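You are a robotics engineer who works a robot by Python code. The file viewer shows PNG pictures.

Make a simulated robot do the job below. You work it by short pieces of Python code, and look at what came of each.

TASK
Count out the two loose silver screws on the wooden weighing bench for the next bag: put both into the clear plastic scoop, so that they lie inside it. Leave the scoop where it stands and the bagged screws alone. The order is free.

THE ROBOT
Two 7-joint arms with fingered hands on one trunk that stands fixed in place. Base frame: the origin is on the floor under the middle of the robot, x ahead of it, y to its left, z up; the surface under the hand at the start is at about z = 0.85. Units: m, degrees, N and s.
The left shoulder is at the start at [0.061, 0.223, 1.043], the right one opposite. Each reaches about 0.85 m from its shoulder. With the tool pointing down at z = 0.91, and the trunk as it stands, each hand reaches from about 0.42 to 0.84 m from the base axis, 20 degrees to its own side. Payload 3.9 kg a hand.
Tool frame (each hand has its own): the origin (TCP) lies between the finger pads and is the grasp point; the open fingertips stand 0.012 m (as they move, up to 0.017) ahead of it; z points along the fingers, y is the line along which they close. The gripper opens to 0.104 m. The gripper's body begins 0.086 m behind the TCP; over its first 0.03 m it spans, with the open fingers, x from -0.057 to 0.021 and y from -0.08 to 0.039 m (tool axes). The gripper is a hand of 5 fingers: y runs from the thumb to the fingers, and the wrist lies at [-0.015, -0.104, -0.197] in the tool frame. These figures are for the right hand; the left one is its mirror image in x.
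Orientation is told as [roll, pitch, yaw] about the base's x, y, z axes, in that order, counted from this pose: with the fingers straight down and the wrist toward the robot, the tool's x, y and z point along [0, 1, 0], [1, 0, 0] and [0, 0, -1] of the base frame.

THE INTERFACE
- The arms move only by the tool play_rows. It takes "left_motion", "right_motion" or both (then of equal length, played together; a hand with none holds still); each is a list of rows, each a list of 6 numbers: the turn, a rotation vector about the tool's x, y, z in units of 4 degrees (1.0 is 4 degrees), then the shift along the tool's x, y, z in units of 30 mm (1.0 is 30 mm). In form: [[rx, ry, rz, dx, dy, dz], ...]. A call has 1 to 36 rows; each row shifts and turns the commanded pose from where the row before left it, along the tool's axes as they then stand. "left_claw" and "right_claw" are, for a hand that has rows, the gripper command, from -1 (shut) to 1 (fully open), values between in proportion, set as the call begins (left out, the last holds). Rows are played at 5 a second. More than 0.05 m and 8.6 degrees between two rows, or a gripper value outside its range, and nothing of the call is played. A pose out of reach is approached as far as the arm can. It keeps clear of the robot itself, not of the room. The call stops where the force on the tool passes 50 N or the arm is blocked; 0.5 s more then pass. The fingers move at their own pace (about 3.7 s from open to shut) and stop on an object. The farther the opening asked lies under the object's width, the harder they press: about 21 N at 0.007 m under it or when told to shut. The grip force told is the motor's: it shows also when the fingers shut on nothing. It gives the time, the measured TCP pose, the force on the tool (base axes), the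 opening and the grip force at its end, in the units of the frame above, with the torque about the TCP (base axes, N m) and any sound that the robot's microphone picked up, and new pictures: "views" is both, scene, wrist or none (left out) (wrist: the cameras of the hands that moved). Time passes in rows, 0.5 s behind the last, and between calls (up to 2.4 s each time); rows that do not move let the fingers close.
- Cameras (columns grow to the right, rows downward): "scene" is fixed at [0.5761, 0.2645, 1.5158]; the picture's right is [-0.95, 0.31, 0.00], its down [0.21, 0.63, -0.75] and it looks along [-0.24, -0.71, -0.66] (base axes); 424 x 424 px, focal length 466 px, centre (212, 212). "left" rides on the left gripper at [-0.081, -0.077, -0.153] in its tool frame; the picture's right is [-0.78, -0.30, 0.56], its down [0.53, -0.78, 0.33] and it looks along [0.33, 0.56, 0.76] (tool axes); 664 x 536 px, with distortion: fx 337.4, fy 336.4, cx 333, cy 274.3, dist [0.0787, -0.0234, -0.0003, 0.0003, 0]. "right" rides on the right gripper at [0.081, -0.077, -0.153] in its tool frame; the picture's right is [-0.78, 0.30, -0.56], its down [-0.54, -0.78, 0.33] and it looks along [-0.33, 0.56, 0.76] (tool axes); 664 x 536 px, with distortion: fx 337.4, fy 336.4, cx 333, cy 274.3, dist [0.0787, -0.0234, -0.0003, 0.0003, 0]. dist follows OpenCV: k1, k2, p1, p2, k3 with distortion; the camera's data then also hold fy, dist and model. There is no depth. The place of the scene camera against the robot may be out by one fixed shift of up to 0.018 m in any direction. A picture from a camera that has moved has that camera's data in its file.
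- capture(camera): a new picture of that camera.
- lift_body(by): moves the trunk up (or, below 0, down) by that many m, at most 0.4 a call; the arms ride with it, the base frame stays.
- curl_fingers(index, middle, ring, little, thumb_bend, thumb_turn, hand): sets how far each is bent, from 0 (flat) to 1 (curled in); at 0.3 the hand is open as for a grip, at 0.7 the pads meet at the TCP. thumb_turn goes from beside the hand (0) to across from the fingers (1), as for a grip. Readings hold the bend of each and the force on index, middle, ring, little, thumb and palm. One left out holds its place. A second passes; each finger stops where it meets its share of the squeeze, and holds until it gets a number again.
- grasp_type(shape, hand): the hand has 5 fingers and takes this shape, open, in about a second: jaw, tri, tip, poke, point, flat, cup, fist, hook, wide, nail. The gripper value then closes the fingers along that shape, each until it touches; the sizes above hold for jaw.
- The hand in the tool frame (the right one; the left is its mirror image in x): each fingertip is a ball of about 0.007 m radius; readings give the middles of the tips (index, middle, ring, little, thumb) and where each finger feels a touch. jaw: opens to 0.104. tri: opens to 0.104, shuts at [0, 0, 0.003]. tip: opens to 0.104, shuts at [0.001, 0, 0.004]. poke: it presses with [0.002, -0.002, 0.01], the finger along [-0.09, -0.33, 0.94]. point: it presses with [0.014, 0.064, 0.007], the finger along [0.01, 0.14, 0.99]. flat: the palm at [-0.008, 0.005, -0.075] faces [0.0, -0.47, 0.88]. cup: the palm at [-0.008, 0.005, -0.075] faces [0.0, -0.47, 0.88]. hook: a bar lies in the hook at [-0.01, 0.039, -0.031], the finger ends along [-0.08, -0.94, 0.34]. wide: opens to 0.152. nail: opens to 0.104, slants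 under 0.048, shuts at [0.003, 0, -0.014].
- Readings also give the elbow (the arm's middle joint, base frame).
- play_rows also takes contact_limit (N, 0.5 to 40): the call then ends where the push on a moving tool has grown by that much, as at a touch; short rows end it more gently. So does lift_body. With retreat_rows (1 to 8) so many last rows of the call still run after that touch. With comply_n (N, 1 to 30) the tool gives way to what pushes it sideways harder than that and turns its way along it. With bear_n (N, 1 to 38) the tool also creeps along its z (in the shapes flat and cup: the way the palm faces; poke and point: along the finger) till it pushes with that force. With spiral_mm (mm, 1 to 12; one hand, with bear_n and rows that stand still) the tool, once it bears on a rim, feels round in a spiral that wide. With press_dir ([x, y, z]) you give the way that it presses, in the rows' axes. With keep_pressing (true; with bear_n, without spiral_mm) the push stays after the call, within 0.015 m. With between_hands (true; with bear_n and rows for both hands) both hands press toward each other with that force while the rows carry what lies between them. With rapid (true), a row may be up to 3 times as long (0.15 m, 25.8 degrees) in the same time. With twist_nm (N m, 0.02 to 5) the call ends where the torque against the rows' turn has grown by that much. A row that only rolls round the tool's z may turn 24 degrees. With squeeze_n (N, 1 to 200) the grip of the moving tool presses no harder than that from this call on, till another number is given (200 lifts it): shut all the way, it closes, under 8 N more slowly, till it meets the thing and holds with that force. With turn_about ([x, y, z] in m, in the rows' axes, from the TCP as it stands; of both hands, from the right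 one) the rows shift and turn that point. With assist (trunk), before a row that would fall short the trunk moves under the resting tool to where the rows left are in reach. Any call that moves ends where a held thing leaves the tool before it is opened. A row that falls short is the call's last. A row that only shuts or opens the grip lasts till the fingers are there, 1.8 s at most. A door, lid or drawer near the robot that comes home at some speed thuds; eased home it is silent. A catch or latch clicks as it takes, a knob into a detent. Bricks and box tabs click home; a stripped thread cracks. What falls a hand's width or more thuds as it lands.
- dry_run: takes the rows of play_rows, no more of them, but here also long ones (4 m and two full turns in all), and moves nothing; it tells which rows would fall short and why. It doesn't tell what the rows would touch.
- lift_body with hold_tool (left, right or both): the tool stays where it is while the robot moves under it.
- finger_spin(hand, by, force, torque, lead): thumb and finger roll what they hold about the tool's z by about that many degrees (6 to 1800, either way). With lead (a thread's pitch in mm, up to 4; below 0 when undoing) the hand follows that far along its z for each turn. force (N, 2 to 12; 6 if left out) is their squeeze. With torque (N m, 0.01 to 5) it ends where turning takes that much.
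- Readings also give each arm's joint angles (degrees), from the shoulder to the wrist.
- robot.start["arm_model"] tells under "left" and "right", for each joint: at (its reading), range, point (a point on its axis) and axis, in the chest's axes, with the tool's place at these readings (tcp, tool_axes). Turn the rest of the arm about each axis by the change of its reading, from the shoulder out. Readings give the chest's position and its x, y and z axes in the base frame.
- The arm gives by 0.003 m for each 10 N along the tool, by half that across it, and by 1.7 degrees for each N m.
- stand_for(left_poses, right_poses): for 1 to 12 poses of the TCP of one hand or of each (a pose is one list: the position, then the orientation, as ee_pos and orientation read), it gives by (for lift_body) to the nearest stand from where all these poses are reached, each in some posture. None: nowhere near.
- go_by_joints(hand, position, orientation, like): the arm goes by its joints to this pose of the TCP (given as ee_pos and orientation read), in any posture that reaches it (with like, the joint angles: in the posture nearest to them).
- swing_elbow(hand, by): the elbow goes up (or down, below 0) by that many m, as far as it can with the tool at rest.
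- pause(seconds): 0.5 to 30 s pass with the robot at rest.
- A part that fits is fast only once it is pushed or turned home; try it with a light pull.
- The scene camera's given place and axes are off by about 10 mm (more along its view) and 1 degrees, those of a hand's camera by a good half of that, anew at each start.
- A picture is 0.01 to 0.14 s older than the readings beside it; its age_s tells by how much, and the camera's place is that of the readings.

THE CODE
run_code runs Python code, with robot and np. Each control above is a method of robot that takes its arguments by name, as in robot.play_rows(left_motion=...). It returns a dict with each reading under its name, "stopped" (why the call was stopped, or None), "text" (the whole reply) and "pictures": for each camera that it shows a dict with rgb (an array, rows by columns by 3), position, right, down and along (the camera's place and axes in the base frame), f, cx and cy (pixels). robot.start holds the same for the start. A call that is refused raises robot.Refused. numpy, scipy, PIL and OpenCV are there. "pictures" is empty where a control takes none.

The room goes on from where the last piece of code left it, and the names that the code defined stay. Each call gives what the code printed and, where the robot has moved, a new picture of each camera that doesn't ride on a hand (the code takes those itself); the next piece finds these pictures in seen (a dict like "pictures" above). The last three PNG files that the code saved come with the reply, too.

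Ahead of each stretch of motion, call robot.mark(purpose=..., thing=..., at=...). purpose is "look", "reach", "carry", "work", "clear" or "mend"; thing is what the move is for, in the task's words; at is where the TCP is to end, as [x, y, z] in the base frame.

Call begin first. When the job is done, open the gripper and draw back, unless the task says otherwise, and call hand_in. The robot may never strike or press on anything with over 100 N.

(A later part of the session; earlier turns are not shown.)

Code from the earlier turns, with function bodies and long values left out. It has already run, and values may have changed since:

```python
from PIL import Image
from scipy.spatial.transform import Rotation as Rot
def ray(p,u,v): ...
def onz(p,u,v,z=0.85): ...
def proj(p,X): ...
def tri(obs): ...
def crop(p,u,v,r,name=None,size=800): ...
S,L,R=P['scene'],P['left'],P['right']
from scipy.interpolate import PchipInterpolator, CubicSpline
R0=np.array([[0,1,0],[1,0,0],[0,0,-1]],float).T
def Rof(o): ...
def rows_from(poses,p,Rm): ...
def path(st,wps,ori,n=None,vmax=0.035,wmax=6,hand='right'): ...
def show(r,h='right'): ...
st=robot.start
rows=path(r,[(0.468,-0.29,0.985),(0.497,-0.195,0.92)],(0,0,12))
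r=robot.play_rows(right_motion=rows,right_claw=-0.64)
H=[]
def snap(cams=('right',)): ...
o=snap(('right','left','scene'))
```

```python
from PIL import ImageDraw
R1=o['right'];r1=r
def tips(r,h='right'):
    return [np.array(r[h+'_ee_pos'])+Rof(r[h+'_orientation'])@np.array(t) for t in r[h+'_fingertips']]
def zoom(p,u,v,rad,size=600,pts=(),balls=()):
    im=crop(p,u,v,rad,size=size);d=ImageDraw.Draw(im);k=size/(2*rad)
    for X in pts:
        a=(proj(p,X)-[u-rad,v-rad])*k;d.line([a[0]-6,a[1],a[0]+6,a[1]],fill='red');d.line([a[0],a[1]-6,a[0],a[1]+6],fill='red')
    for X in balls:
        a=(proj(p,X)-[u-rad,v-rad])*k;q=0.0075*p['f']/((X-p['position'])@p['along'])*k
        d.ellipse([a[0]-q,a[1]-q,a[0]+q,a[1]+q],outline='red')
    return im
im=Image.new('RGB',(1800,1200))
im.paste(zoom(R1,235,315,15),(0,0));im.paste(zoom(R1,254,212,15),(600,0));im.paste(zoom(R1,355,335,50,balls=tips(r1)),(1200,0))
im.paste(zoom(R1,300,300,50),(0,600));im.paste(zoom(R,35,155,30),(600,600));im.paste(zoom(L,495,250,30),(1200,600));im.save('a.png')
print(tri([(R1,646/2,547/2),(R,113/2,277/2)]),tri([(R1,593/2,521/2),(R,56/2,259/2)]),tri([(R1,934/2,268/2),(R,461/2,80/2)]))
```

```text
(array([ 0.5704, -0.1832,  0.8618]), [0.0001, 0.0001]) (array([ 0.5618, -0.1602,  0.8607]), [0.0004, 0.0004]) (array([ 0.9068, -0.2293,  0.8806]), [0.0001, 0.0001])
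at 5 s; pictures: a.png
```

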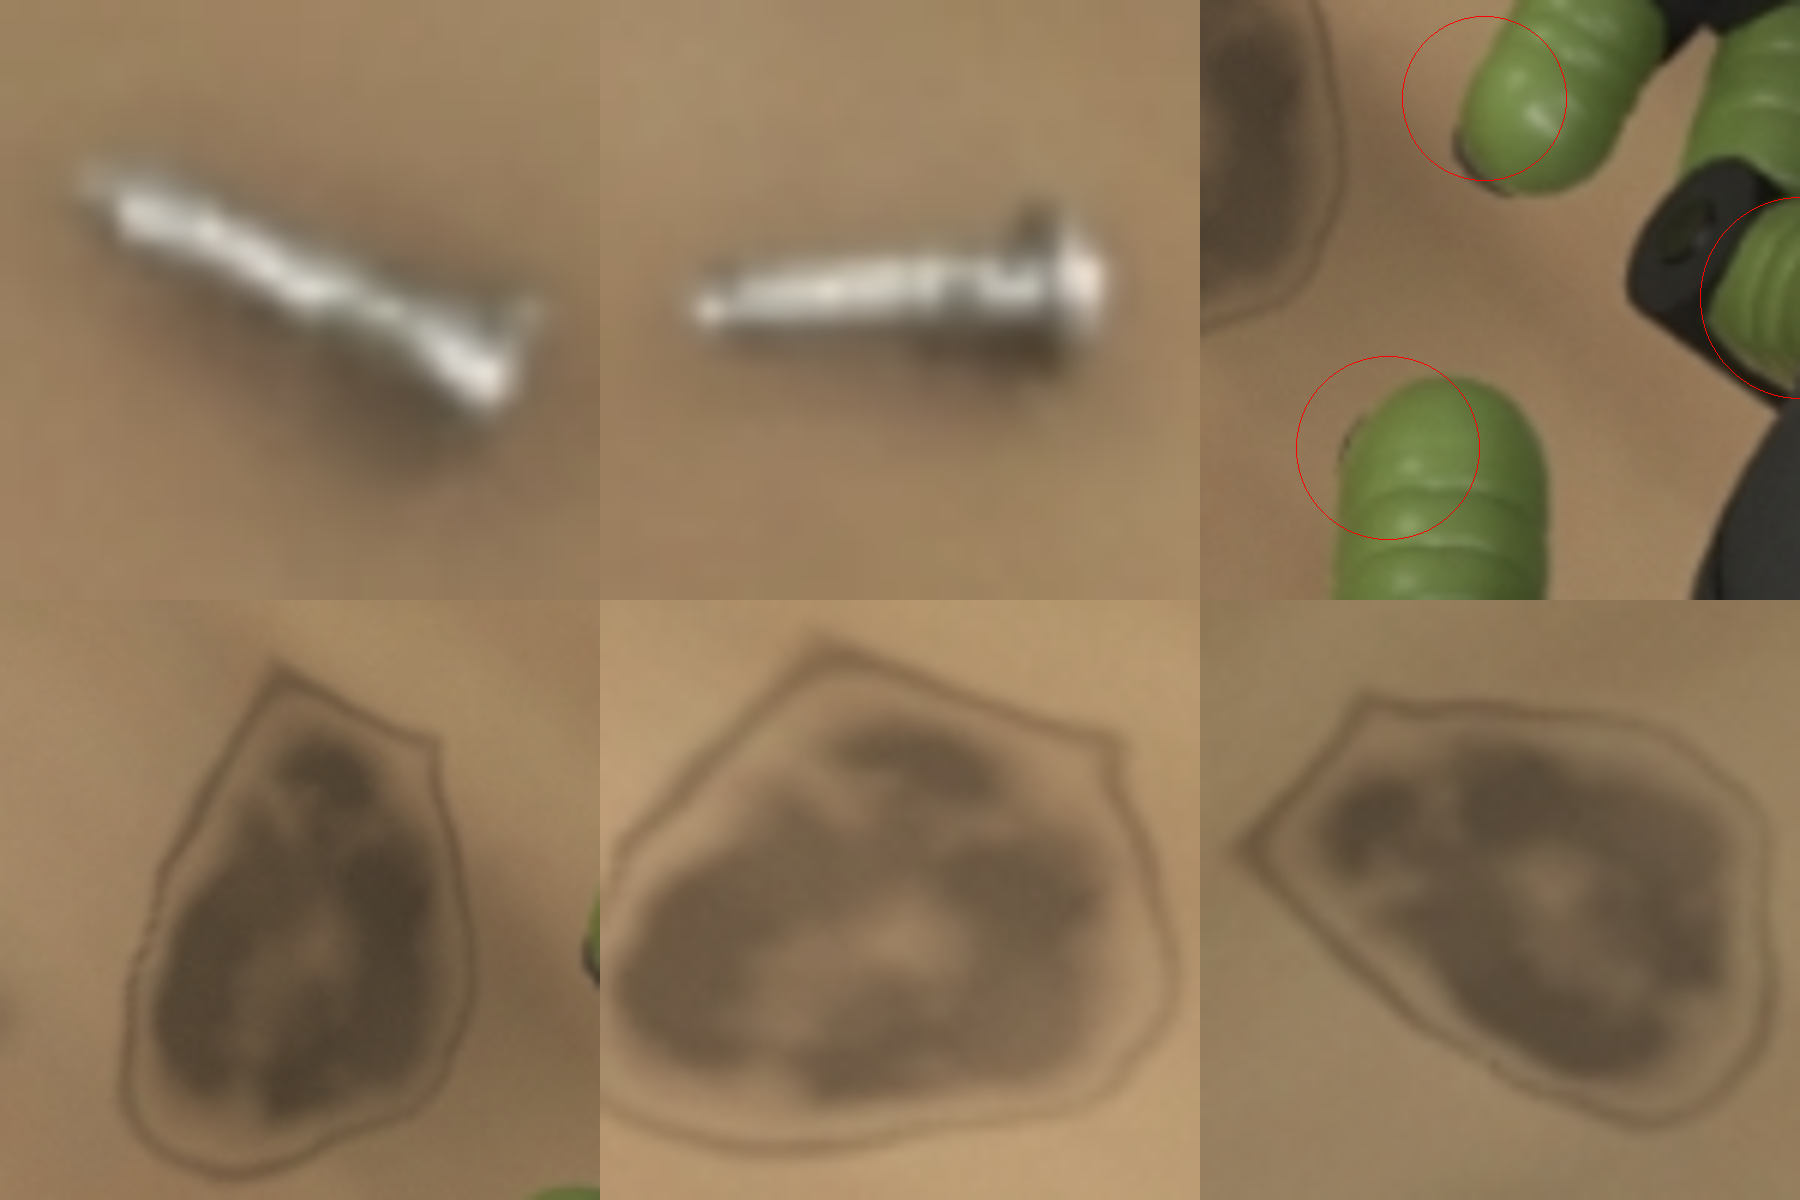

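```python
from scipy.optimize import least_squares
def corr(p,e):
    M=np.array([p['right'],p['down'],p['along']]).T
    q=dict(p);q['position']=p['position']+M@e[:3];M2=M@Rot.from_rotvec(e[3:]).as_matrix()
    q['right'],q['down'],q['along']=M2.T;return q
OB=[('st1','R',R1,250+436/6,250+145/6),('st2','R',R1,250+279/6,250+72/6),('st3','R',R1,250+318/6,250+347/6),
('st1','R',R,5+51.2,125+14.5),('st2','R',R,5+22.5,125+5.2),('st3','R',R,5+30,125+34),
('st1','L',L,465+16.7,220+10.2),('st2','L',L,465+4.7,220+25.2),('st3','L',L,465+35.3,220+28.3),
('st1','S',S,393/3,1016/3),('st2','S',S,418/3,1044/3),
('btn','R',R1,467,134),('btn','R',R,230.5,40),('btn','L',L,400,69.5),
('Ah','R',R1,220+510/20,300+355/20),('At','R',R1,220+85/20,300+180/20),('Bh','R',R1,239+495/20,197+285/20),('Bt','R',R1,239+95/20,197+310/20),
('Ah','L',L,495,284.3),('At','L',L,485.8,293),('Bh','L',L,434.4,256.7),('Bt','L',L,433,267.6),
('Ah','S',S,178.8,337),('At','S',S,183,344.8),('Bh','S',S,138.5,374),('Bt','S',S,147.3,377.2),
('box','S',S,260/3,671/3),('box','R',R,561/2,517/2),('boxt','S',S,228/3,541/3),('boxt','R',R,638/2,453/2),
('lipL','S',S,86+23,147+61),('lipL','R',R,245+262*.15,282+92*.15),('lipR','S',S,86+10.3,147+39.7),('lipR','R',R,245+570*.15,282+215*.15),
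('hand','S',S,86+70,147+24.3),('hand','R',R,245+360*.15,282+715*.15),('corner','S',S,418/3,336/3),('corner','R',R,895/2,988/2)]
T1=tips(r1);T0=tips(robot.start);TL=tips(robot.start,'left')
KN=[(T1[0],'R',R1,305+340/6,285+110/6),(T1[4],'R',R1,305+245/6,285+472/6),(T0[0],'R',R,358,253.5),(T0[4],'R',R,298,472),(T0[4],'S',S,651/3,220/3),(TL[4],'S',S,884/3,713/3),(TL[0],'L',L,313.5,241.5),(TL[4],'L',L,368,428)]
def solve():
    names=sorted({o[0] for o in OB});ix={n:i for i,n in enumerate(names)};ci={'R':0,'L':1,'S':2}
    x0=np.r_[np.zeros(18),0.86,np.concatenate([tri([o[2:] for o in OB if o[0]==n])[0] for n in names])]
    def res(x):
        E=x[:18].reshape(3,6);z=x[18];X=x[19:].reshape(-1,3);out=[]
        for n,c,p,u,v in OB: out+=list((proj(corr(p,E[ci[c]]),X[ix[n]])-[u,v])/0.7)
        for Y,c,p,u,v in KN: out+=list((proj(corr(p,E[ci[c]]),Y)-[u,v])/2)
        for i,s in enumerate([(0.004,0.01),(0.004,0.01),(0.012,0.017)]): out+=list(E[i,:3]/s[0])+list(E[i,3:]/s[1])
        for n,h in HT.items():
            if n in ix: out.append((X[ix[n],2]-z-h)/0.0007)
        if ZK: out.append((z-ZK)/0.0007)
        return np.array(out)
    s=least_squares(res,x0,loss='soft_l1',x_scale=0.01);x=s.x
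    print('cost',s.cost,'max',np.abs(s.fun).max())
    return x[:18].reshape(3,6),x[18],{n:x[19:].reshape(-1,3)[ix[n]] for n in names}
HT=dict(st1=0,st2=0,st3=0,box=0,corner=0,Ah=.003,Bh=.003,At=.001,Bt=.001);ZK=None
E,Z,X=solve();print(E,Z)
for n in X: print(n,X[n])
for s in 'AB':
    d=X[s+'t']-X[s+'h'];print(s,(X[s+'t']+X[s+'h'])/2,np.linalg.norm(d),np.degrees(np.arctan2(d[1],d[0])))
im=Image.new('RGB',(1800,600))
im.paste(zoom(corr(R1,E[0]),355,335,50,balls=T1),(0,0));im.paste(zoom(corr(R,E[0]),385,265,50,balls=T0),(600,0));im.paste(zoom(corr(R,E[0]),305,465,50,balls=T0),(1200,0));im.save('a.png')
```

```text
cost 10.767760574537263 max 2.6678470541107804
[[-0.0045  0.0006  0.0107  0.0053  0.0004 -0.0004]
 [-0.      0.007  -0.005  -0.0044  0.0054 -0.0008]
 [-0.0099  0.0093  0.0025 -0.0083  0.0039  0.0039]] 0.850603050939523
Ah [ 0.5026 -0.1567  0.8538]
At [ 0.499  -0.1429  0.8516]
Bh [ 0.5772 -0.1151  0.8536]
Bt [ 0.5651 -0.1061  0.8515]
box [ 0.6091 -0.4789  0.8507]
boxt [ 0.6092 -0.4791  0.9644]
btn [ 0.9138 -0.2271  0.8711]
corner [ 0.4116 -0.8946  0.8506]
hand [ 0.4379 -0.574   0.877 ]
lipL [ 0.5564 -0.5096  0.853 ]
lipR [ 0.5723 -0.5925  0.8525]
st1 [ 0.5756 -0.1819  0.8504]
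st2 [ 0.566  -0.1595  0.8506]
st3 [ 0.54   -0.1852  0.8505]
A [ 0.5008 -0.1498  0.8527] 0.014431527691913982 104.56753392004843
B [ 0.5711 -0.1106  0.8526] 0.01522169117386161 143.4864813999909
at 5 s; pictures: a.png
```

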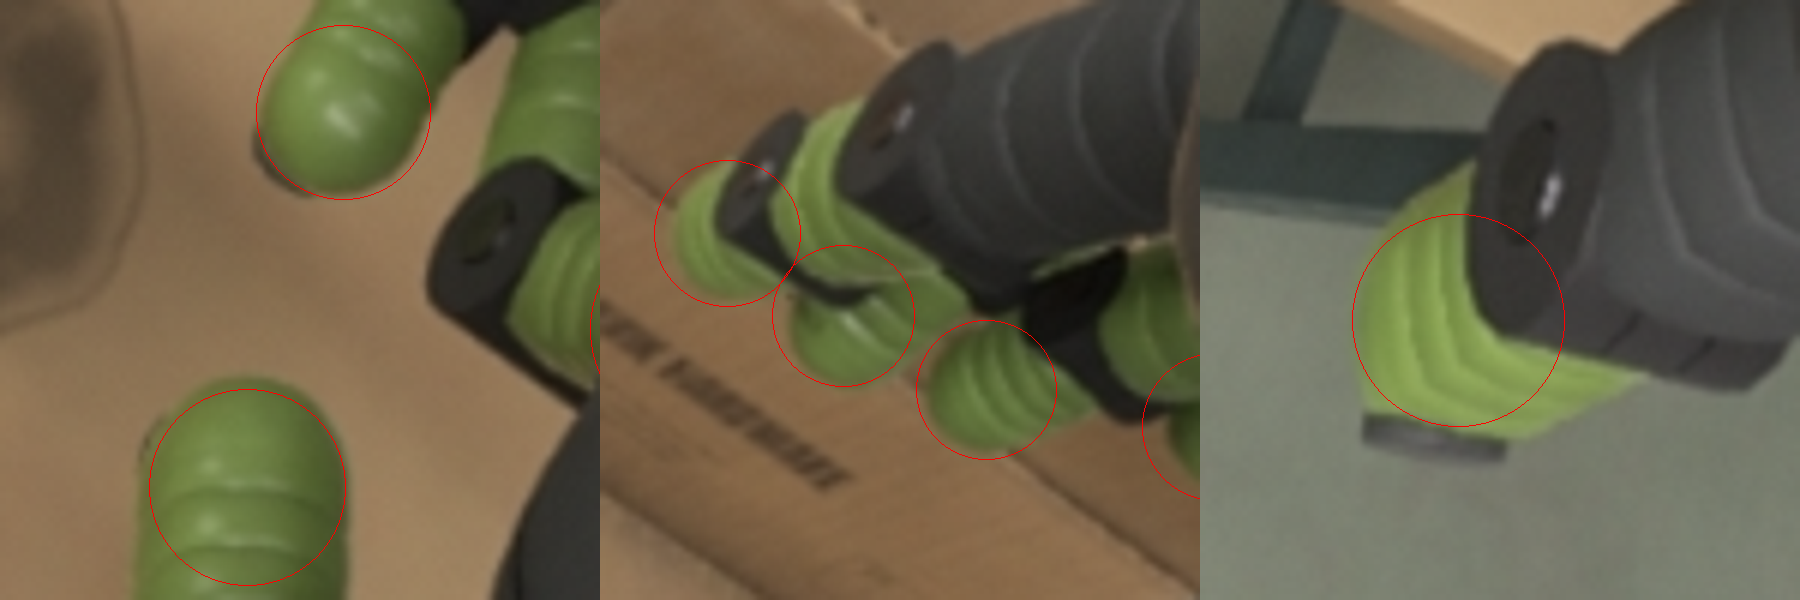

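```python
def tcp_for(c,yaw,z,off=(0.0025,0.0003)):
    q=np.array([c[0],c[1],z])-Rof((0,0,yaw))@np.array([off[0],off[1],0]);return q
cA=0.55*X['Ah']+0.45*X['At']
g=tcp_for(cA,14.5,0.862);print(g)
rows=path(r,[g+[-0.0005,-0.009,0.022],g],(0,0,14.5),n=7)
r=robot.play_rows(right_motion=rows);show(r)
o=snap(('right','scene'));R2=o['right'];r2=r
T=tips(r);foot=[np.r_[t[:2],Z+0.002] for t in (T[0],T[4],(T[0]+T[4])/2)]
im=Image.new('RGB',(1600,800))
u,v=proj(corr(R2,E[0]),cA).round().astype(int);print(u,v)
im.paste(zoom(corr(R2,E[0]),345,335,60,800,pts=foot,balls=[T[0],T[4]]),(0,0));im.paste(zoom(corr(R2,E[0]),u,v,20,800,pts=[X['Ah'],X['At']]),(800,0));im.save('a.png')
Image.fromarray(o['right']['rgb']).resize((1328,1072),Image.LANCZOS).save('right.png')
```

```text
[ 0.5013 -0.153   0.862 ]
t 7.1 stopped None
  left_ee_pos [0.4309, -0.0697, 1.1225]
  right_ee_pos [0.5003, -0.1526, 0.8629]
  right_orientation [0.0, 0.2, 14.5]
  right_ft_force [0.5, -0.1, -0.3]
  right_moment [-0.01, 0.01, -0.01]
  right_grip_width 0.0185
  right_grasp_force 0.1
  right_shape nail
  right_bend [0.72, 0.93, 0.95, 0.96, 0.5, 1.0]
  right_finger forces [0.0, 0.1, 0.0, 0.1, 0.0, 0.0]
  right_fingertips [[0.0028, 0.0177, -0.014], [-0.0092, -0.004, -0.0475], [-0.0254, -0.0073, -0.055], [-0.0369, -0.0088, -0.0613], [0.002, -0.0168, -0.015]]
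  right_joint angles [-40.5, 138.3, 45.9, 121.9, 67.6, -45.4, 74.6]
  right_elbow [0.2621, -0.427, 1.1927]
  right joints allow a turn about the tool's z of [50.0, -20.0]
  chest position [0.0237, -0.0015, 1.0498]
328 340
at 7 s; pictures: scene, a.png, right.png
```

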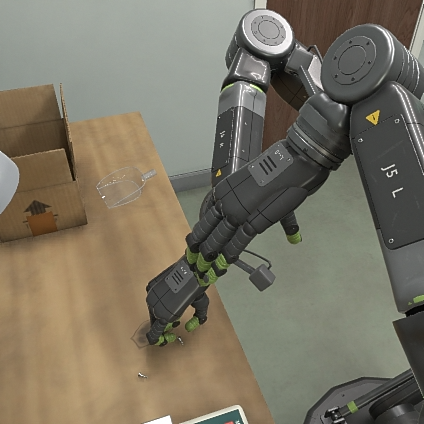

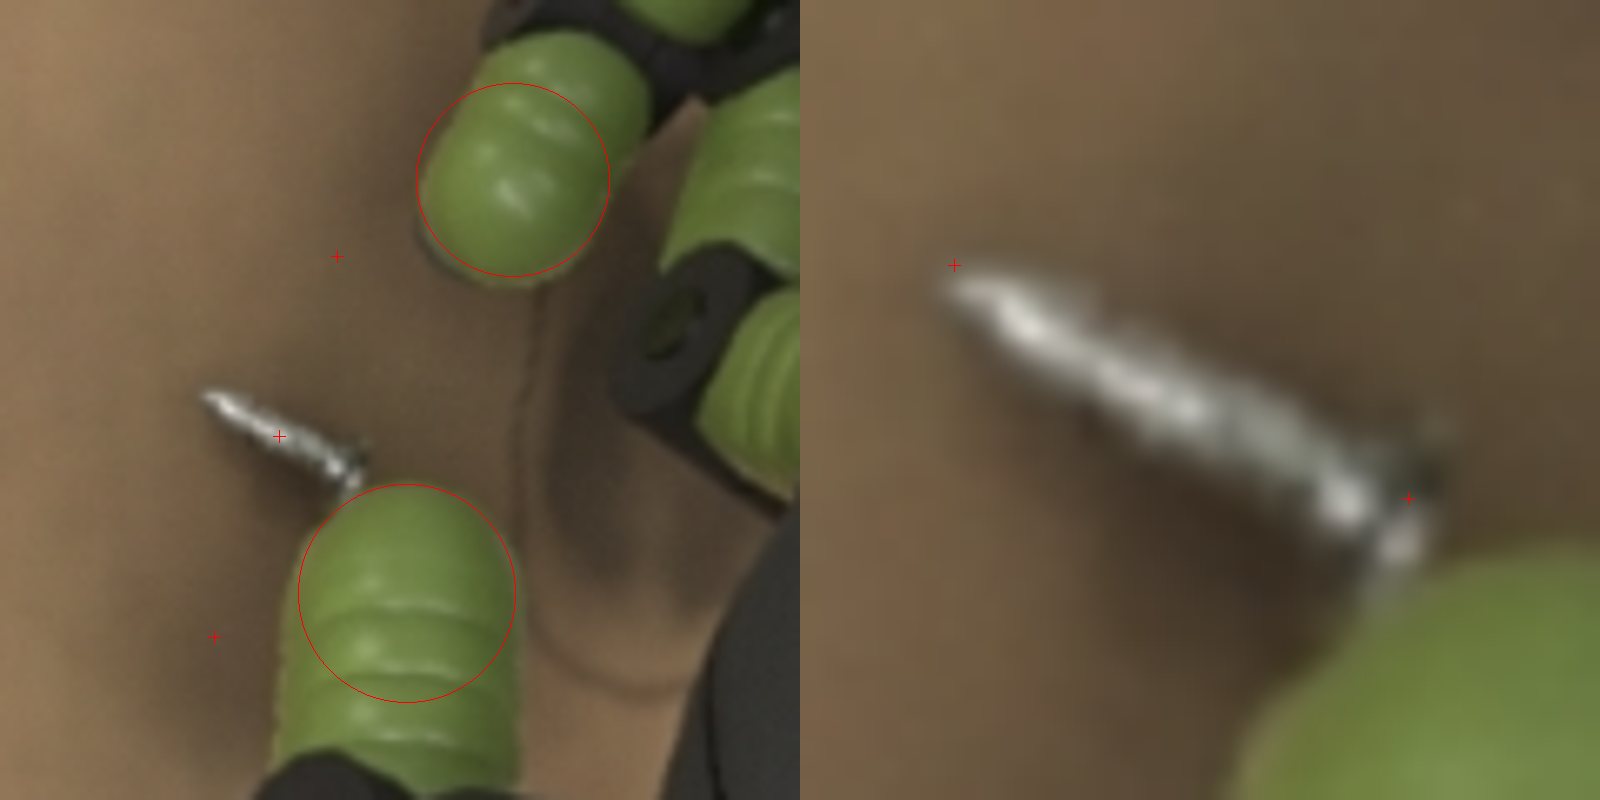

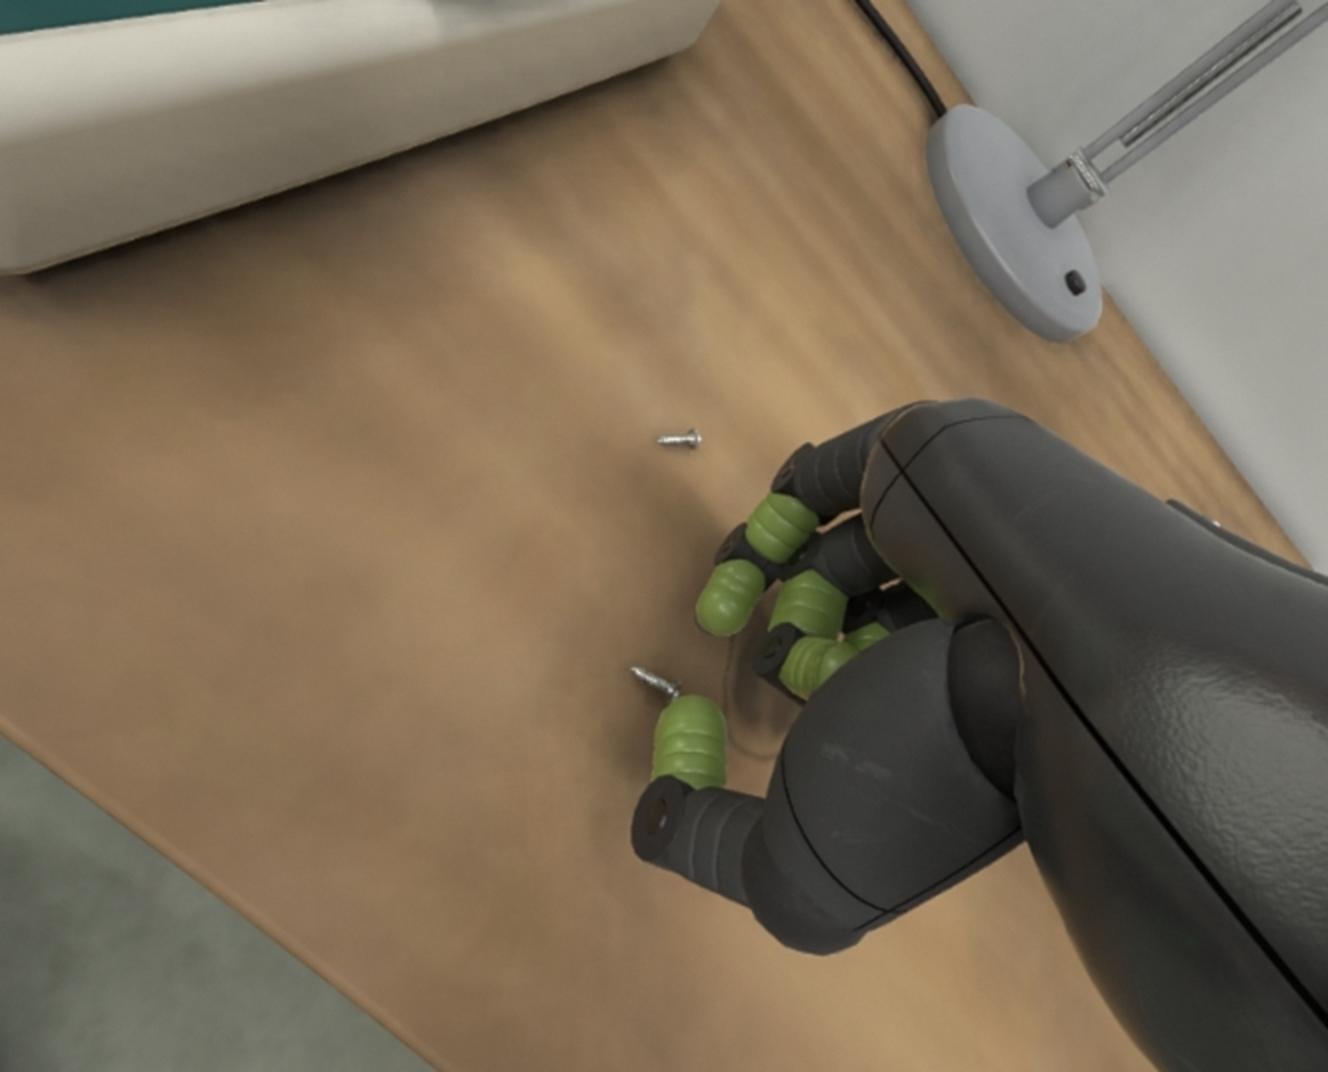

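```python
r=robot.play_rows(right_motion=[[0,0,0,0,0,d/30] for d in (4,5,3.5,1.5)],contact_limit=4);show(r)
r=robot.play_rows(right_motion=[[0]*6]*5,bear_n=3);print(r['text'])
def look(c,pts=()):
    o=snap(('right',));p=corr(o['right'],E[0])
    T=tips(r);foot=[np.r_[t[:2],Z+0.002] for t in ((T[0]+T[4])/2,)]
    im=Image.new('RGB',(1600,800))
    im.paste(zoom(p,345,335,60,800,pts=foot),(0,0));im.paste(zoom(p,350,333,25,800,pts=pts),(800,0));im.save('a.png')
    return o
o=look(cA,[X['Ah'],X['At']])
```

```text
t 8.2 stopped None
  left_ee_pos [0.4309, -0.0697, 1.1224]
  right_ee_pos [0.5015, -0.1535, 0.8499]
  right_orientation [0.0, 0.1, 14.5]
  right_ft_force [0.6, 0.5, -0.4]
  right_moment [-0.01, 0.03, 0.01]
  right_grip_width 0.0185
  right_grasp_force 0.1
  right_shape nail
  right_bend [0.72, 0.93, 0.95, 0.96, 0.5, 1.0]
  right_finger forces [0.1, 0.0, 0.0, 0.1, 0.0, 0.0]
  right_fingertips [[0.0028, 0.0177, -0.014], [-0.0092, -0.004, -0.0475], [-0.0254, -0.0073, -0.055], [-0.0369, -0.0088, -0.0613], [0.002, -0.0168, -0.015]]
  right_joint angles [-42.3, 138.4, 45.5, 121.8, 64.6, -44.9, 76.5]
  right_elbow [0.2728, -0.4262, 1.1855]
  right joints allow a turn about the tool's z of [50.0, -20.0]
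  chest position [0.0237, -0.0015, 1.0498]
time: 9.7
left_ee_pos: [0.4309, -0.0697, 1.1224]
left_orientation: [0.1, 0.3, 0.2]
left_ft_force: [0.0, 0.1, 0.6]
left_mean force: [-0.22, 0.4, -0.08]
left_moment: [-0.03, -0.01, 0.01]
left_grip_width: 0.1039
left_grasp_force: 0.0
left_shape: jaw
left_bend: [0.3, 0.3, 0.3, 0.3, 0.3, 0.97]
left_finger forces: [0.1, 0.1, 0.0, 0.0, 0.0, 0.0]
left_fingertips: [[-0.0062, 0.0583, 0.0035], [0.0113, 0.0594, 0.0033], [0.0284, 0.06, 0.0006], [0.0431, 0.0572, -0.0184], [-0.0006, -0.0587, 0.0014]]
left_joint angles: [125.0, 2.1, -63.7, 90.3, 76.5, -115.4, 82.3]
left_elbow: [0.3544, 0.2171, 1.1864]
right_ee_pos: [0.5005, -0.1533, 0.844]
right_orientation: [0.0, 0.1, 14.5]
right_ft_force: [-0.1, -0.2, -0.9]
right_mean force: [-0.15, -0.1, 0.03]
right_moment: [0.04, 0.0, 0.03]
right_grip_width: 0.0185
right_grasp_force: 0.0
right_shape: nail
right_bend: [0.72, 0.93, 0.95, 0.96, 0.5, 1.0]
right_finger forces: [0.0, 0.0, 0.0, 0.0, 0.1, 0.0]
right_fingertips: [[0.0028, 0.0177, -0.014], [-0.0092, -0.004, -0.0475], [-0.0254, -0.0073, -0.055], [-0.0369, -0.0088, -0.0613], [0.002, -0.0168, -0.015]]
right_joint angles: [-43.3, 138.5, 45.3, 121.9, 63.0, -44.8, 77.6]
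right_elbow: [0.2737, -0.427, 1.1806]
right joints allow a turn about the tool's z of: [50.0, -20.0]
trunk travel left (down, up): [-0.168, 0.223]
chest position: [0.0236, -0.0015, 1.0498]
chest axes: [[0.9837, 0.0002, -0.1798], [0.0, 1.0, 0.0014], [0.1798, -0.0013, 0.9837]]
at 10 s; pictures: scene, a.png
```

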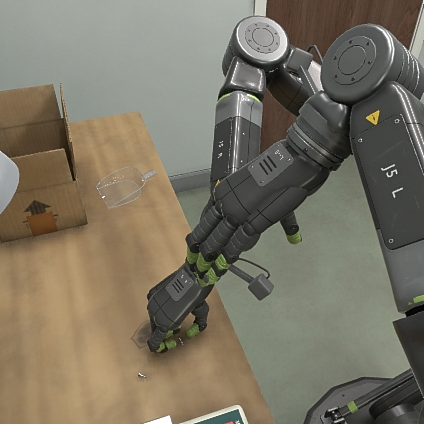

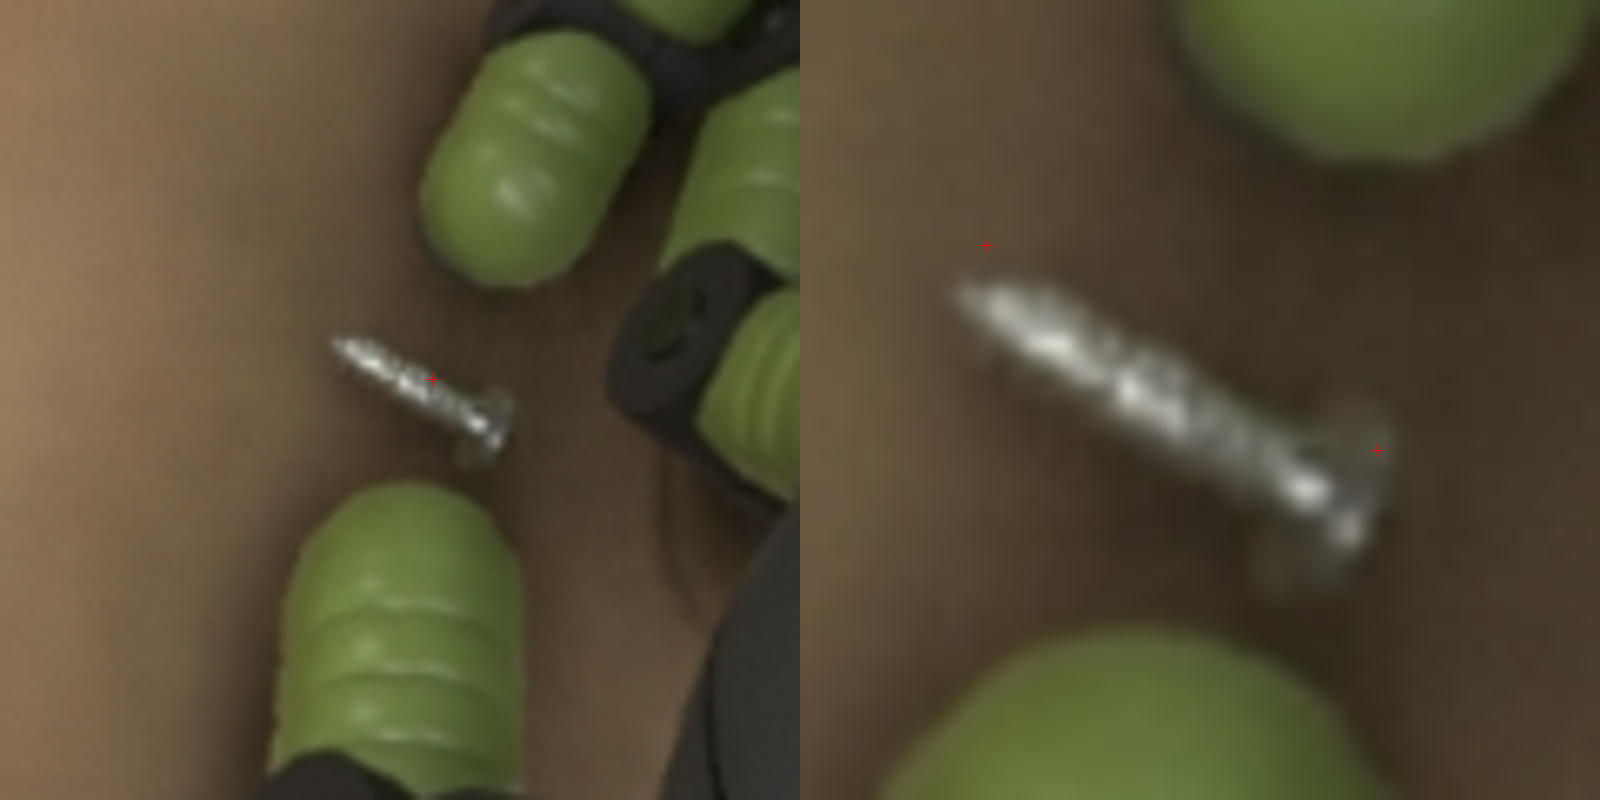

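```python
r=robot.play_rows(right_motion=[[0]*6]*6,bear_n=3);show(r)
if r['right_ft_force'][2]>1.5 or sum(r['right_finger forces'])>1.5:
    zc=r['right_ee_pos'][2]
    r=robot.play_rows(right_motion=[[0]*6]*9,right_claw=-1,squeeze_n=5,bear_n=3);show(r)
o=look(cA,[X['Ah'],X['At']])
```

```text
t 11.4 stopped None
  left_ee_pos [0.4322, -0.0694, 1.122]
  right_ee_pos [0.501, -0.1529, 0.8436]
  right_orientation [0.0, -0.1, 14.5]
  right_ft_force [1.3, 1.4, 2.1]
  right_mean force [0.39, 0.38, 2.83]
  right_moment [0.03, -0.05, 0.02]
  right_grip_width 0.0193
  right_grasp_force 0.0
  right_shape nail
  right_bend [0.72, 0.93, 0.95, 0.96, 0.5, 1.0]
  right_finger forces [2.8, 0.0, 0.0, 0.0, 0.0, 0.0]
  right_fingertips [[0.0032, 0.0161, -0.0136], [-0.0092, -0.004, -0.0475], [-0.0254, -0.0073, -0.055], [-0.0369, -0.0088, -0.0613], [0.002, -0.0181, -0.0147]]
  right_touch [[0.0062, 0.0137, -0.0066], None, None, None, None]
  right_joint angles [-43.4, 138.5, 45.3, 121.8, 62.7, -44.6, 77.7]
  right_elbow [0.2745, -0.4301, 1.1813]
  right joints allow a turn about the tool's z of [50.0, -20.0]
  chest position [0.0235, -0.0012, 1.0498]
t 14.2 stopped None
  left_ee_pos [0.4322, -0.0693, 1.122]
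  right_ee_pos [0.5008, -0.1529, 0.8437]
  right_orientation [0.0, -0.1, 14.5]
  right_ft_force [-0.1, 0.9, 1.7]
  right_mean force [0.75, -0.17, 2.79]
  right_moment [0.04, 0.01, 0.04]
  right_grip_width 0.0
  right_grasp_force 4.5
  right_shape nail
  right_bend [0.76, 1.0, 1.0, 1.0, 0.5, 1.0]
  right_finger forces [6.8, 0.0, 0.0, 0.0, 4.1, 0.0]
  right_fingertips [[0.0051, 0.0039, -0.0144], [-0.0076, -0.0028, -0.0567], [-0.0253, -0.0057, -0.0628], [-0.0363, -0.0054, -0.0694], [0.0027, -0.0081, -0.015]]
  right_touch [[0.0042, 0.0027, -0.0079], None, None, None, [0.001, -0.0029, -0.0098]]
  right_joint angles [-43.4, 138.5, 45.3, 121.8, 62.8, -44.6, 77.7]
  right_elbow [0.2745, -0.4301, 1.1813]
  right joints allow a turn about the tool's z of [50.0, -20.0]
  chest position [0.0235, -0.0014, 1.0498]
at 14 s; pictures: scene, a.png
```

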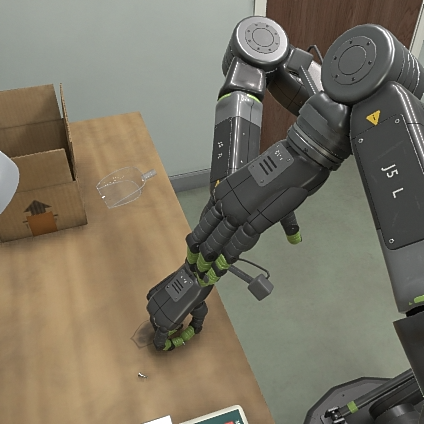

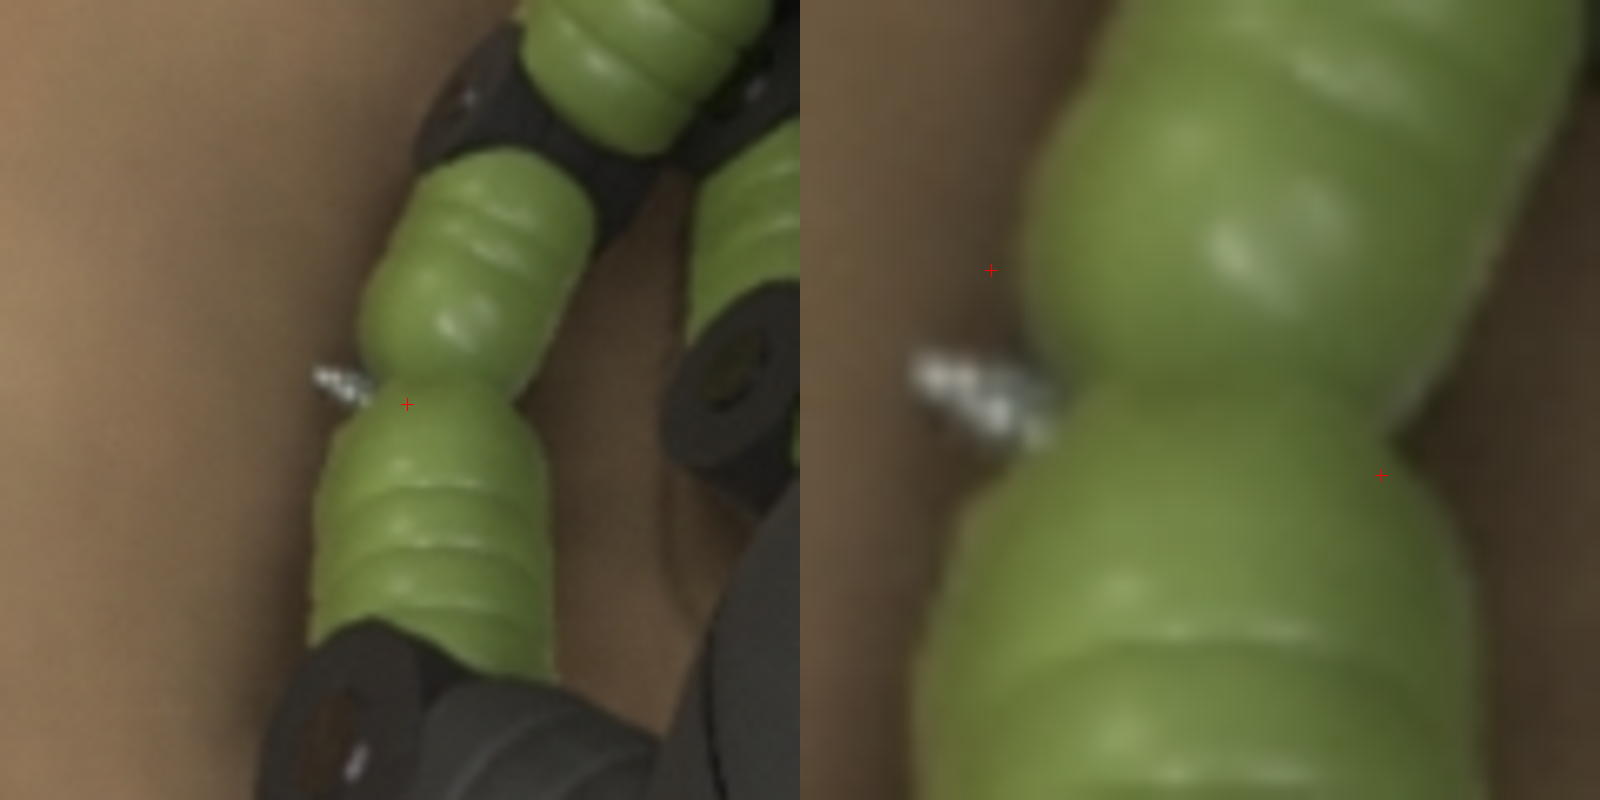

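```python
robot.mark(purpose='carry',thing='first loose silver screw',at=[0.51,-0.562,0.85])
r=robot.play_rows(right_motion=[[0,0,0,0,0,-d/30] for d in (5,8,8,8)]);show(r)
o=look(cA,[X['Ah'],X['At']])
# scoop outline
Rc=corr(R,E[0]);Sc=corr(S,E[2])
for a in [(275,100),(545,210),(535,350),(500,470),(420,518),(320,495),(245,410),(238,250)]:
    print('floor R',onz(Rc,245+a[0]*.15,282+a[1]*.15,0.852))
for a in [(125,420),(250,365),(400,337),(490,365),(547,440),(500,520),(380,570),(235,607)]:
    print('floor S',onz(Sc,86+a[0]*.1,147+a[1]*.1,0.852))
print('handle root',tri([(Sc,86+57,147+30.5),(Rc,245+372*.15,282+545*.15)]))
print('flap',tri([(Sc,192/3,447/3),(Rc,716/2,400/2)]),tri([(Sc,192/3,447/3),(Rc,724/2,325/2)]))
```

```text
t 15.4 stopped None
  left_ee_pos [0.432, -0.0694, 1.1221]
  right_ee_pos [0.5005, -0.1519, 0.8696]
  right_orientation [0.0, 0.0, 14.5]
  right_ft_force [-0.5, 0.2, -0.7]
  right_moment [-0.01, 0.0, -0.03]
  right_grip_width 0.0
  right_grasp_force 5.5
  right_shape nail
  right_bend [0.76, 0.99, 1.0, 1.0, 0.5, 1.0]
  right_finger forces [3.8, 0.1, 0.0, 0.1, 3.7, 0.1]
  right_fingertips [[0.0051, 0.0039, -0.0144], [-0.0076, -0.0028, -0.0567], [-0.0252, -0.0057, -0.0639], [-0.0366, -0.0061, -0.069], [0.0027, -0.0081, -0.015]]
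  right_touch [[0.0026, -0.0007, -0.009], None, None, None, [0.0033, -0.0026, -0.0093]]
  right_joint angles [-42.2, 136.6, 49.5, 121.6, 68.7, -48.0, 72.2]
  right_elbow [0.2648, -0.4401, 1.1829]
  right joints allow a turn about the tool's z of [50.0, -120.0]
  chest position [0.0234, -0.0014, 1.05]
floor R [ 0.5563 -0.5131  0.852 ]
floor R [ 0.5696 -0.5858  0.852 ]
floor R [ 0.5367 -0.5958  0.852 ]
floor R [ 0.5068 -0.5975  0.852 ]
floor R [ 0.4879 -0.583   0.852 ]
floor R [ 0.4815 -0.5591  0.852 ]
floor R [ 0.4897 -0.5359  0.852 ]
floor R [ 0.5203 -0.5198  0.852 ]
floor S [ 0.5692 -0.5842  0.852 ]
floor S [ 0.5395 -0.5951  0.852 ]
floor S [ 0.5053 -0.5945  0.852 ]
floor S [ 0.4879 -0.5777  0.852 ]
floor S [ 0.4813 -0.5472  0.852 ]
floor S [ 0.4968 -0.5233  0.852 ]
floor S [ 0.5247 -0.5151  0.852 ]
floor S [ 0.5562 -0.5129  0.852 ]
handle root (array([ 0.4698, -0.5651,  0.8738]), [0.0002, 0.0002])
flap (array([ 0.617 , -0.4876,  1.0324]), [0.0013, 0.0013]) (array([ 0.6196, -0.4559,  1.0626]), [0.0108, 0.0108])
at 15 s; pictures: scene, a.png
```

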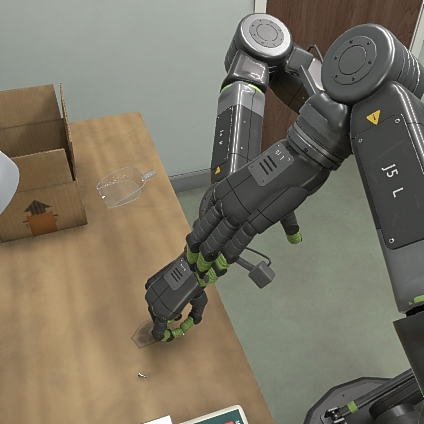

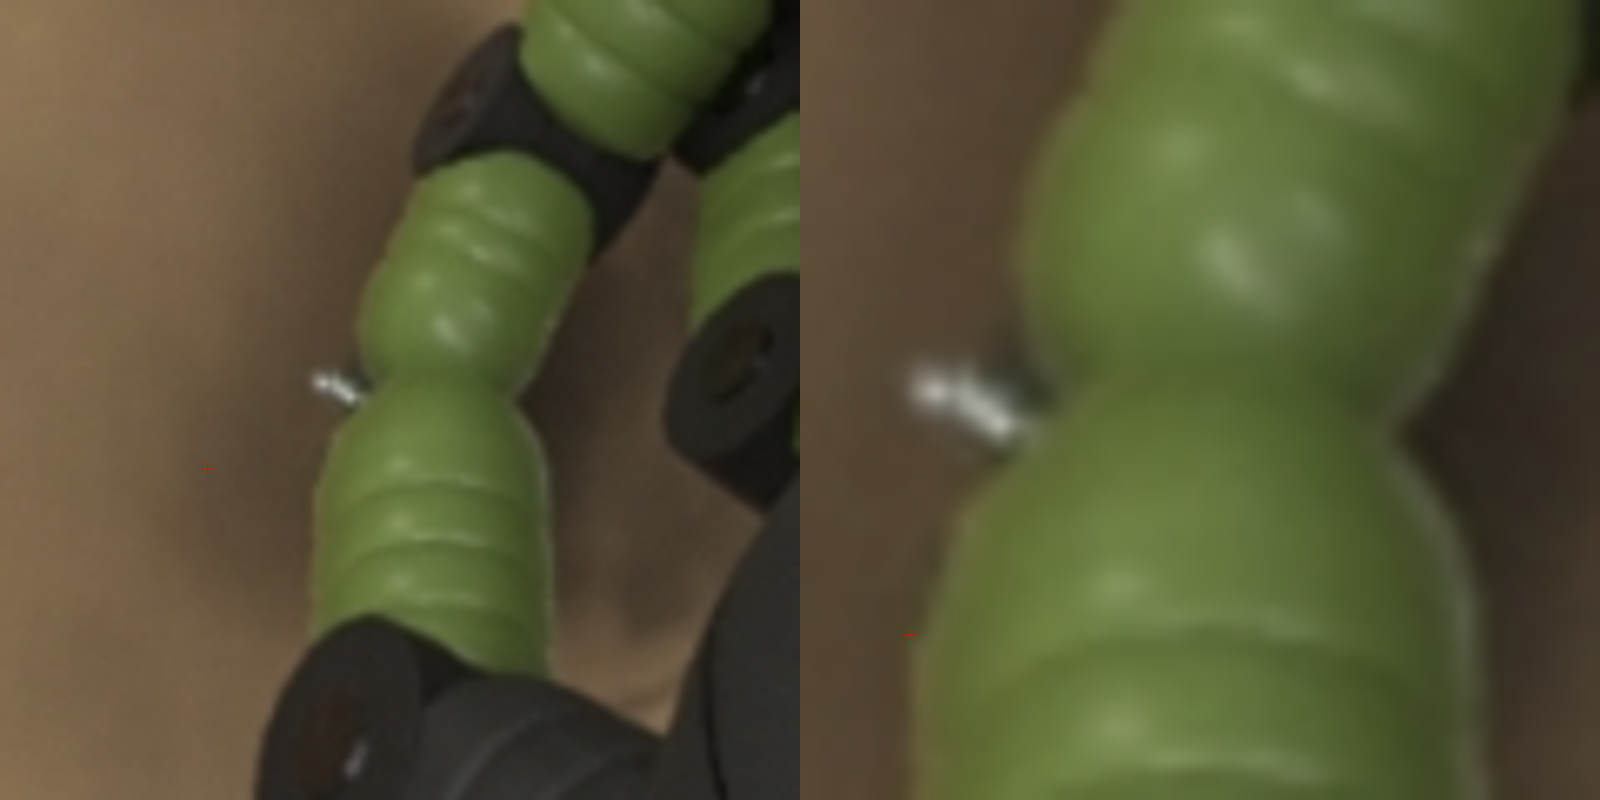

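```python
def intool(p,rr,u,v,x):
    o_,d=ray(corr(p,E[0]),u,v);Rm=Rof(rr['right_orientation']);o_=Rm.T@(o_-rr['right_ee_pos']);d=Rm.T@d
    return o_+d*(x-o_[0])/d[0]
for x in (0.008,0.012):
    print(x,'thumb IP',intool(R2,r2,329,408,x),'index DIP',intool(R2,r2,364,273,x),'PIP',intool(R2,r2,394,233,x))
# rim height
rimR=[(605,330),(595,480),(540,562),(400,548),(290,490),(220,400),(222,260)]
rimS=np.array([(105,397),(160,330),(250,270),(350,225),(440,197),(500,205),(555,255),(595,320),(585,370),(530,425),(400,505),(320,555),(235,607)])*.1+[86,147]
dense=np.concatenate([np.linspace(rimS[i],rimS[i+1],20) for i in range(len(rimS)-1)])
for a in rimR:
    c=[(np.min(np.linalg.norm(dense-proj(Sc,onz(Rc,245+a[0]*.15,282+a[1]*.15,z)),axis=1)),z) for z in np.arange(0.86,0.90,0.001)]
    d,z=min(c);print(round(d,2),onz(Rc,245+a[0]*.15,282+a[1]*.15,z))
print('box front',onz(Rc,561/2,517/2),onz(Rc,788/2,668/2))
g=tcp_for((0.524,-0.556),10,0.90,off=(0.004,-0.002))
rows=path(r,[(0.503,-0.21,0.897),(0.515,-0.42,0.912),g],(0,0,10));print(len(rows),robot.dry_run(right_motion=rows)['text'])
```

```text
0.008 thumb IP [ 0.008  -0.0395 -0.0218] index DIP [ 0.008   0.0328 -0.0159] PIP [ 0.008   0.0526 -0.0333]
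0.012 thumb IP [ 0.012  -0.0414 -0.0285] index DIP [ 0.012   0.0269 -0.023 ] PIP [ 0.012   0.0456 -0.0394]
0.1 [ 0.5412 -0.6021  0.87  ]
0.05 [ 0.5056 -0.6083  0.876 ]
0.15 [ 0.4813 -0.5991  0.881 ]
0.19 [ 0.4693 -0.5677  0.881 ]
0.04 [ 0.4709 -0.5433  0.875 ]
1.03 [ 0.4735 -0.5163  0.892 ]
0.16 [ 0.5034 -0.5084  0.881 ]
box front [ 0.6098 -0.4789  0.85  ] [ 0.6096 -0.7264  0.85  ]
18 every row is in reach
right fingertips at the last pose, as now bent (base frame): [[0.531, -0.555, 0.916], [0.527, -0.569, 0.959], [0.527, -0.586, 0.966], [0.529, -0.598, 0.971], [0.519, -0.559, 0.917]]
at 15 s; pictures: scene
```

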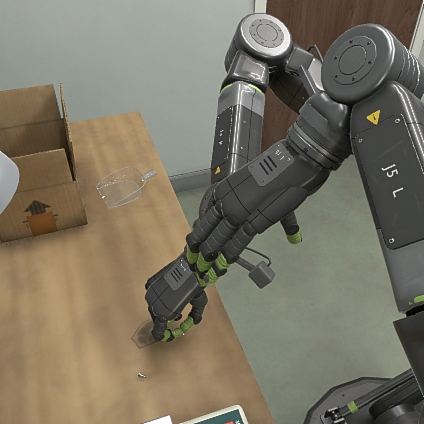

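```python
ax=np.array([np.cos(np.radians(10)),np.sin(np.radians(10))]);lat=np.array([-ax[1],ax[0]])
C=np.array([0.526,-0.5555])
g=tcp_for(C-0.011*lat,10,0.888,off=(0.004,-0.002));print(g)
rows=path(r,[(0.503,-0.21,0.895),(0.519,-0.46,0.908),g+[0,0.02,0.011],g],(0,0,10))
r=robot.play_rows(right_motion=rows);show(r)
o=snap(('right','scene'));R3=o['right'];r3=r
FL=[(0.5563,-0.5131),(0.5696,-0.5858),(0.5367,-0.5958),(0.5068,-0.5975),(0.4879,-0.583),(0.4815,-0.5591),(0.4897,-0.5359),(0.5203,-0.5198)]
pts=[np.r_[a,0.852] for a in FL]+[np.r_[C-0.011*lat,0.852]]
im=Image.new('RGB',(1600,800))
im.paste(zoom(corr(R3,E[0]),310,345,100,800,pts=pts),(0,0));im.paste(zoom(corr(o['scene'],E[2]),126,175,50,800),(800,0));im.save('a.png')
```

```text
[ 0.5306 -0.5699  0.888 ]
t 19.6 stopped None
  left_ee_pos [0.4323, -0.0695, 1.122]
  right_ee_pos [0.5309, -0.5718, 0.8897]
  right_orientation [-0.3, 0.2, 10.3]
  right_ft_force [0.3, -0.5, -0.9]
  right_moment [-0.03, -0.01, -0.01]
  right_grip_width 0.0
  right_grasp_force 5.3
  right_shape nail
  right_bend [0.76, 0.99, 1.0, 1.0, 0.5, 1.0]
  right_finger forces [3.8, 0.1, 0.1, 0.0, 3.9, 0.1]
  right_fingertips [[0.0051, 0.0039, -0.0144], [-0.0076, -0.0028, -0.0567], [-0.0252, -0.0057, -0.0639], [-0.0366, -0.0061, -0.069], [0.0027, -0.0081, -0.015]]
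  right_touch [[0.002, -0.0012, -0.0087], None, None, None, [0.0025, -0.0029, -0.0095]]
  right_joint angles [-36.6, 102.9, 43.8, 72.9, 112.4, -54.3, -22.7]
  right_elbow [0.1319, -0.5386, 1.0941]
  right joints allow a turn about the tool's z of [160.0, -50.0]
  chest position [0.0223, -0.0029, 1.0493]
at 20 s; pictures: scene, a.png
```

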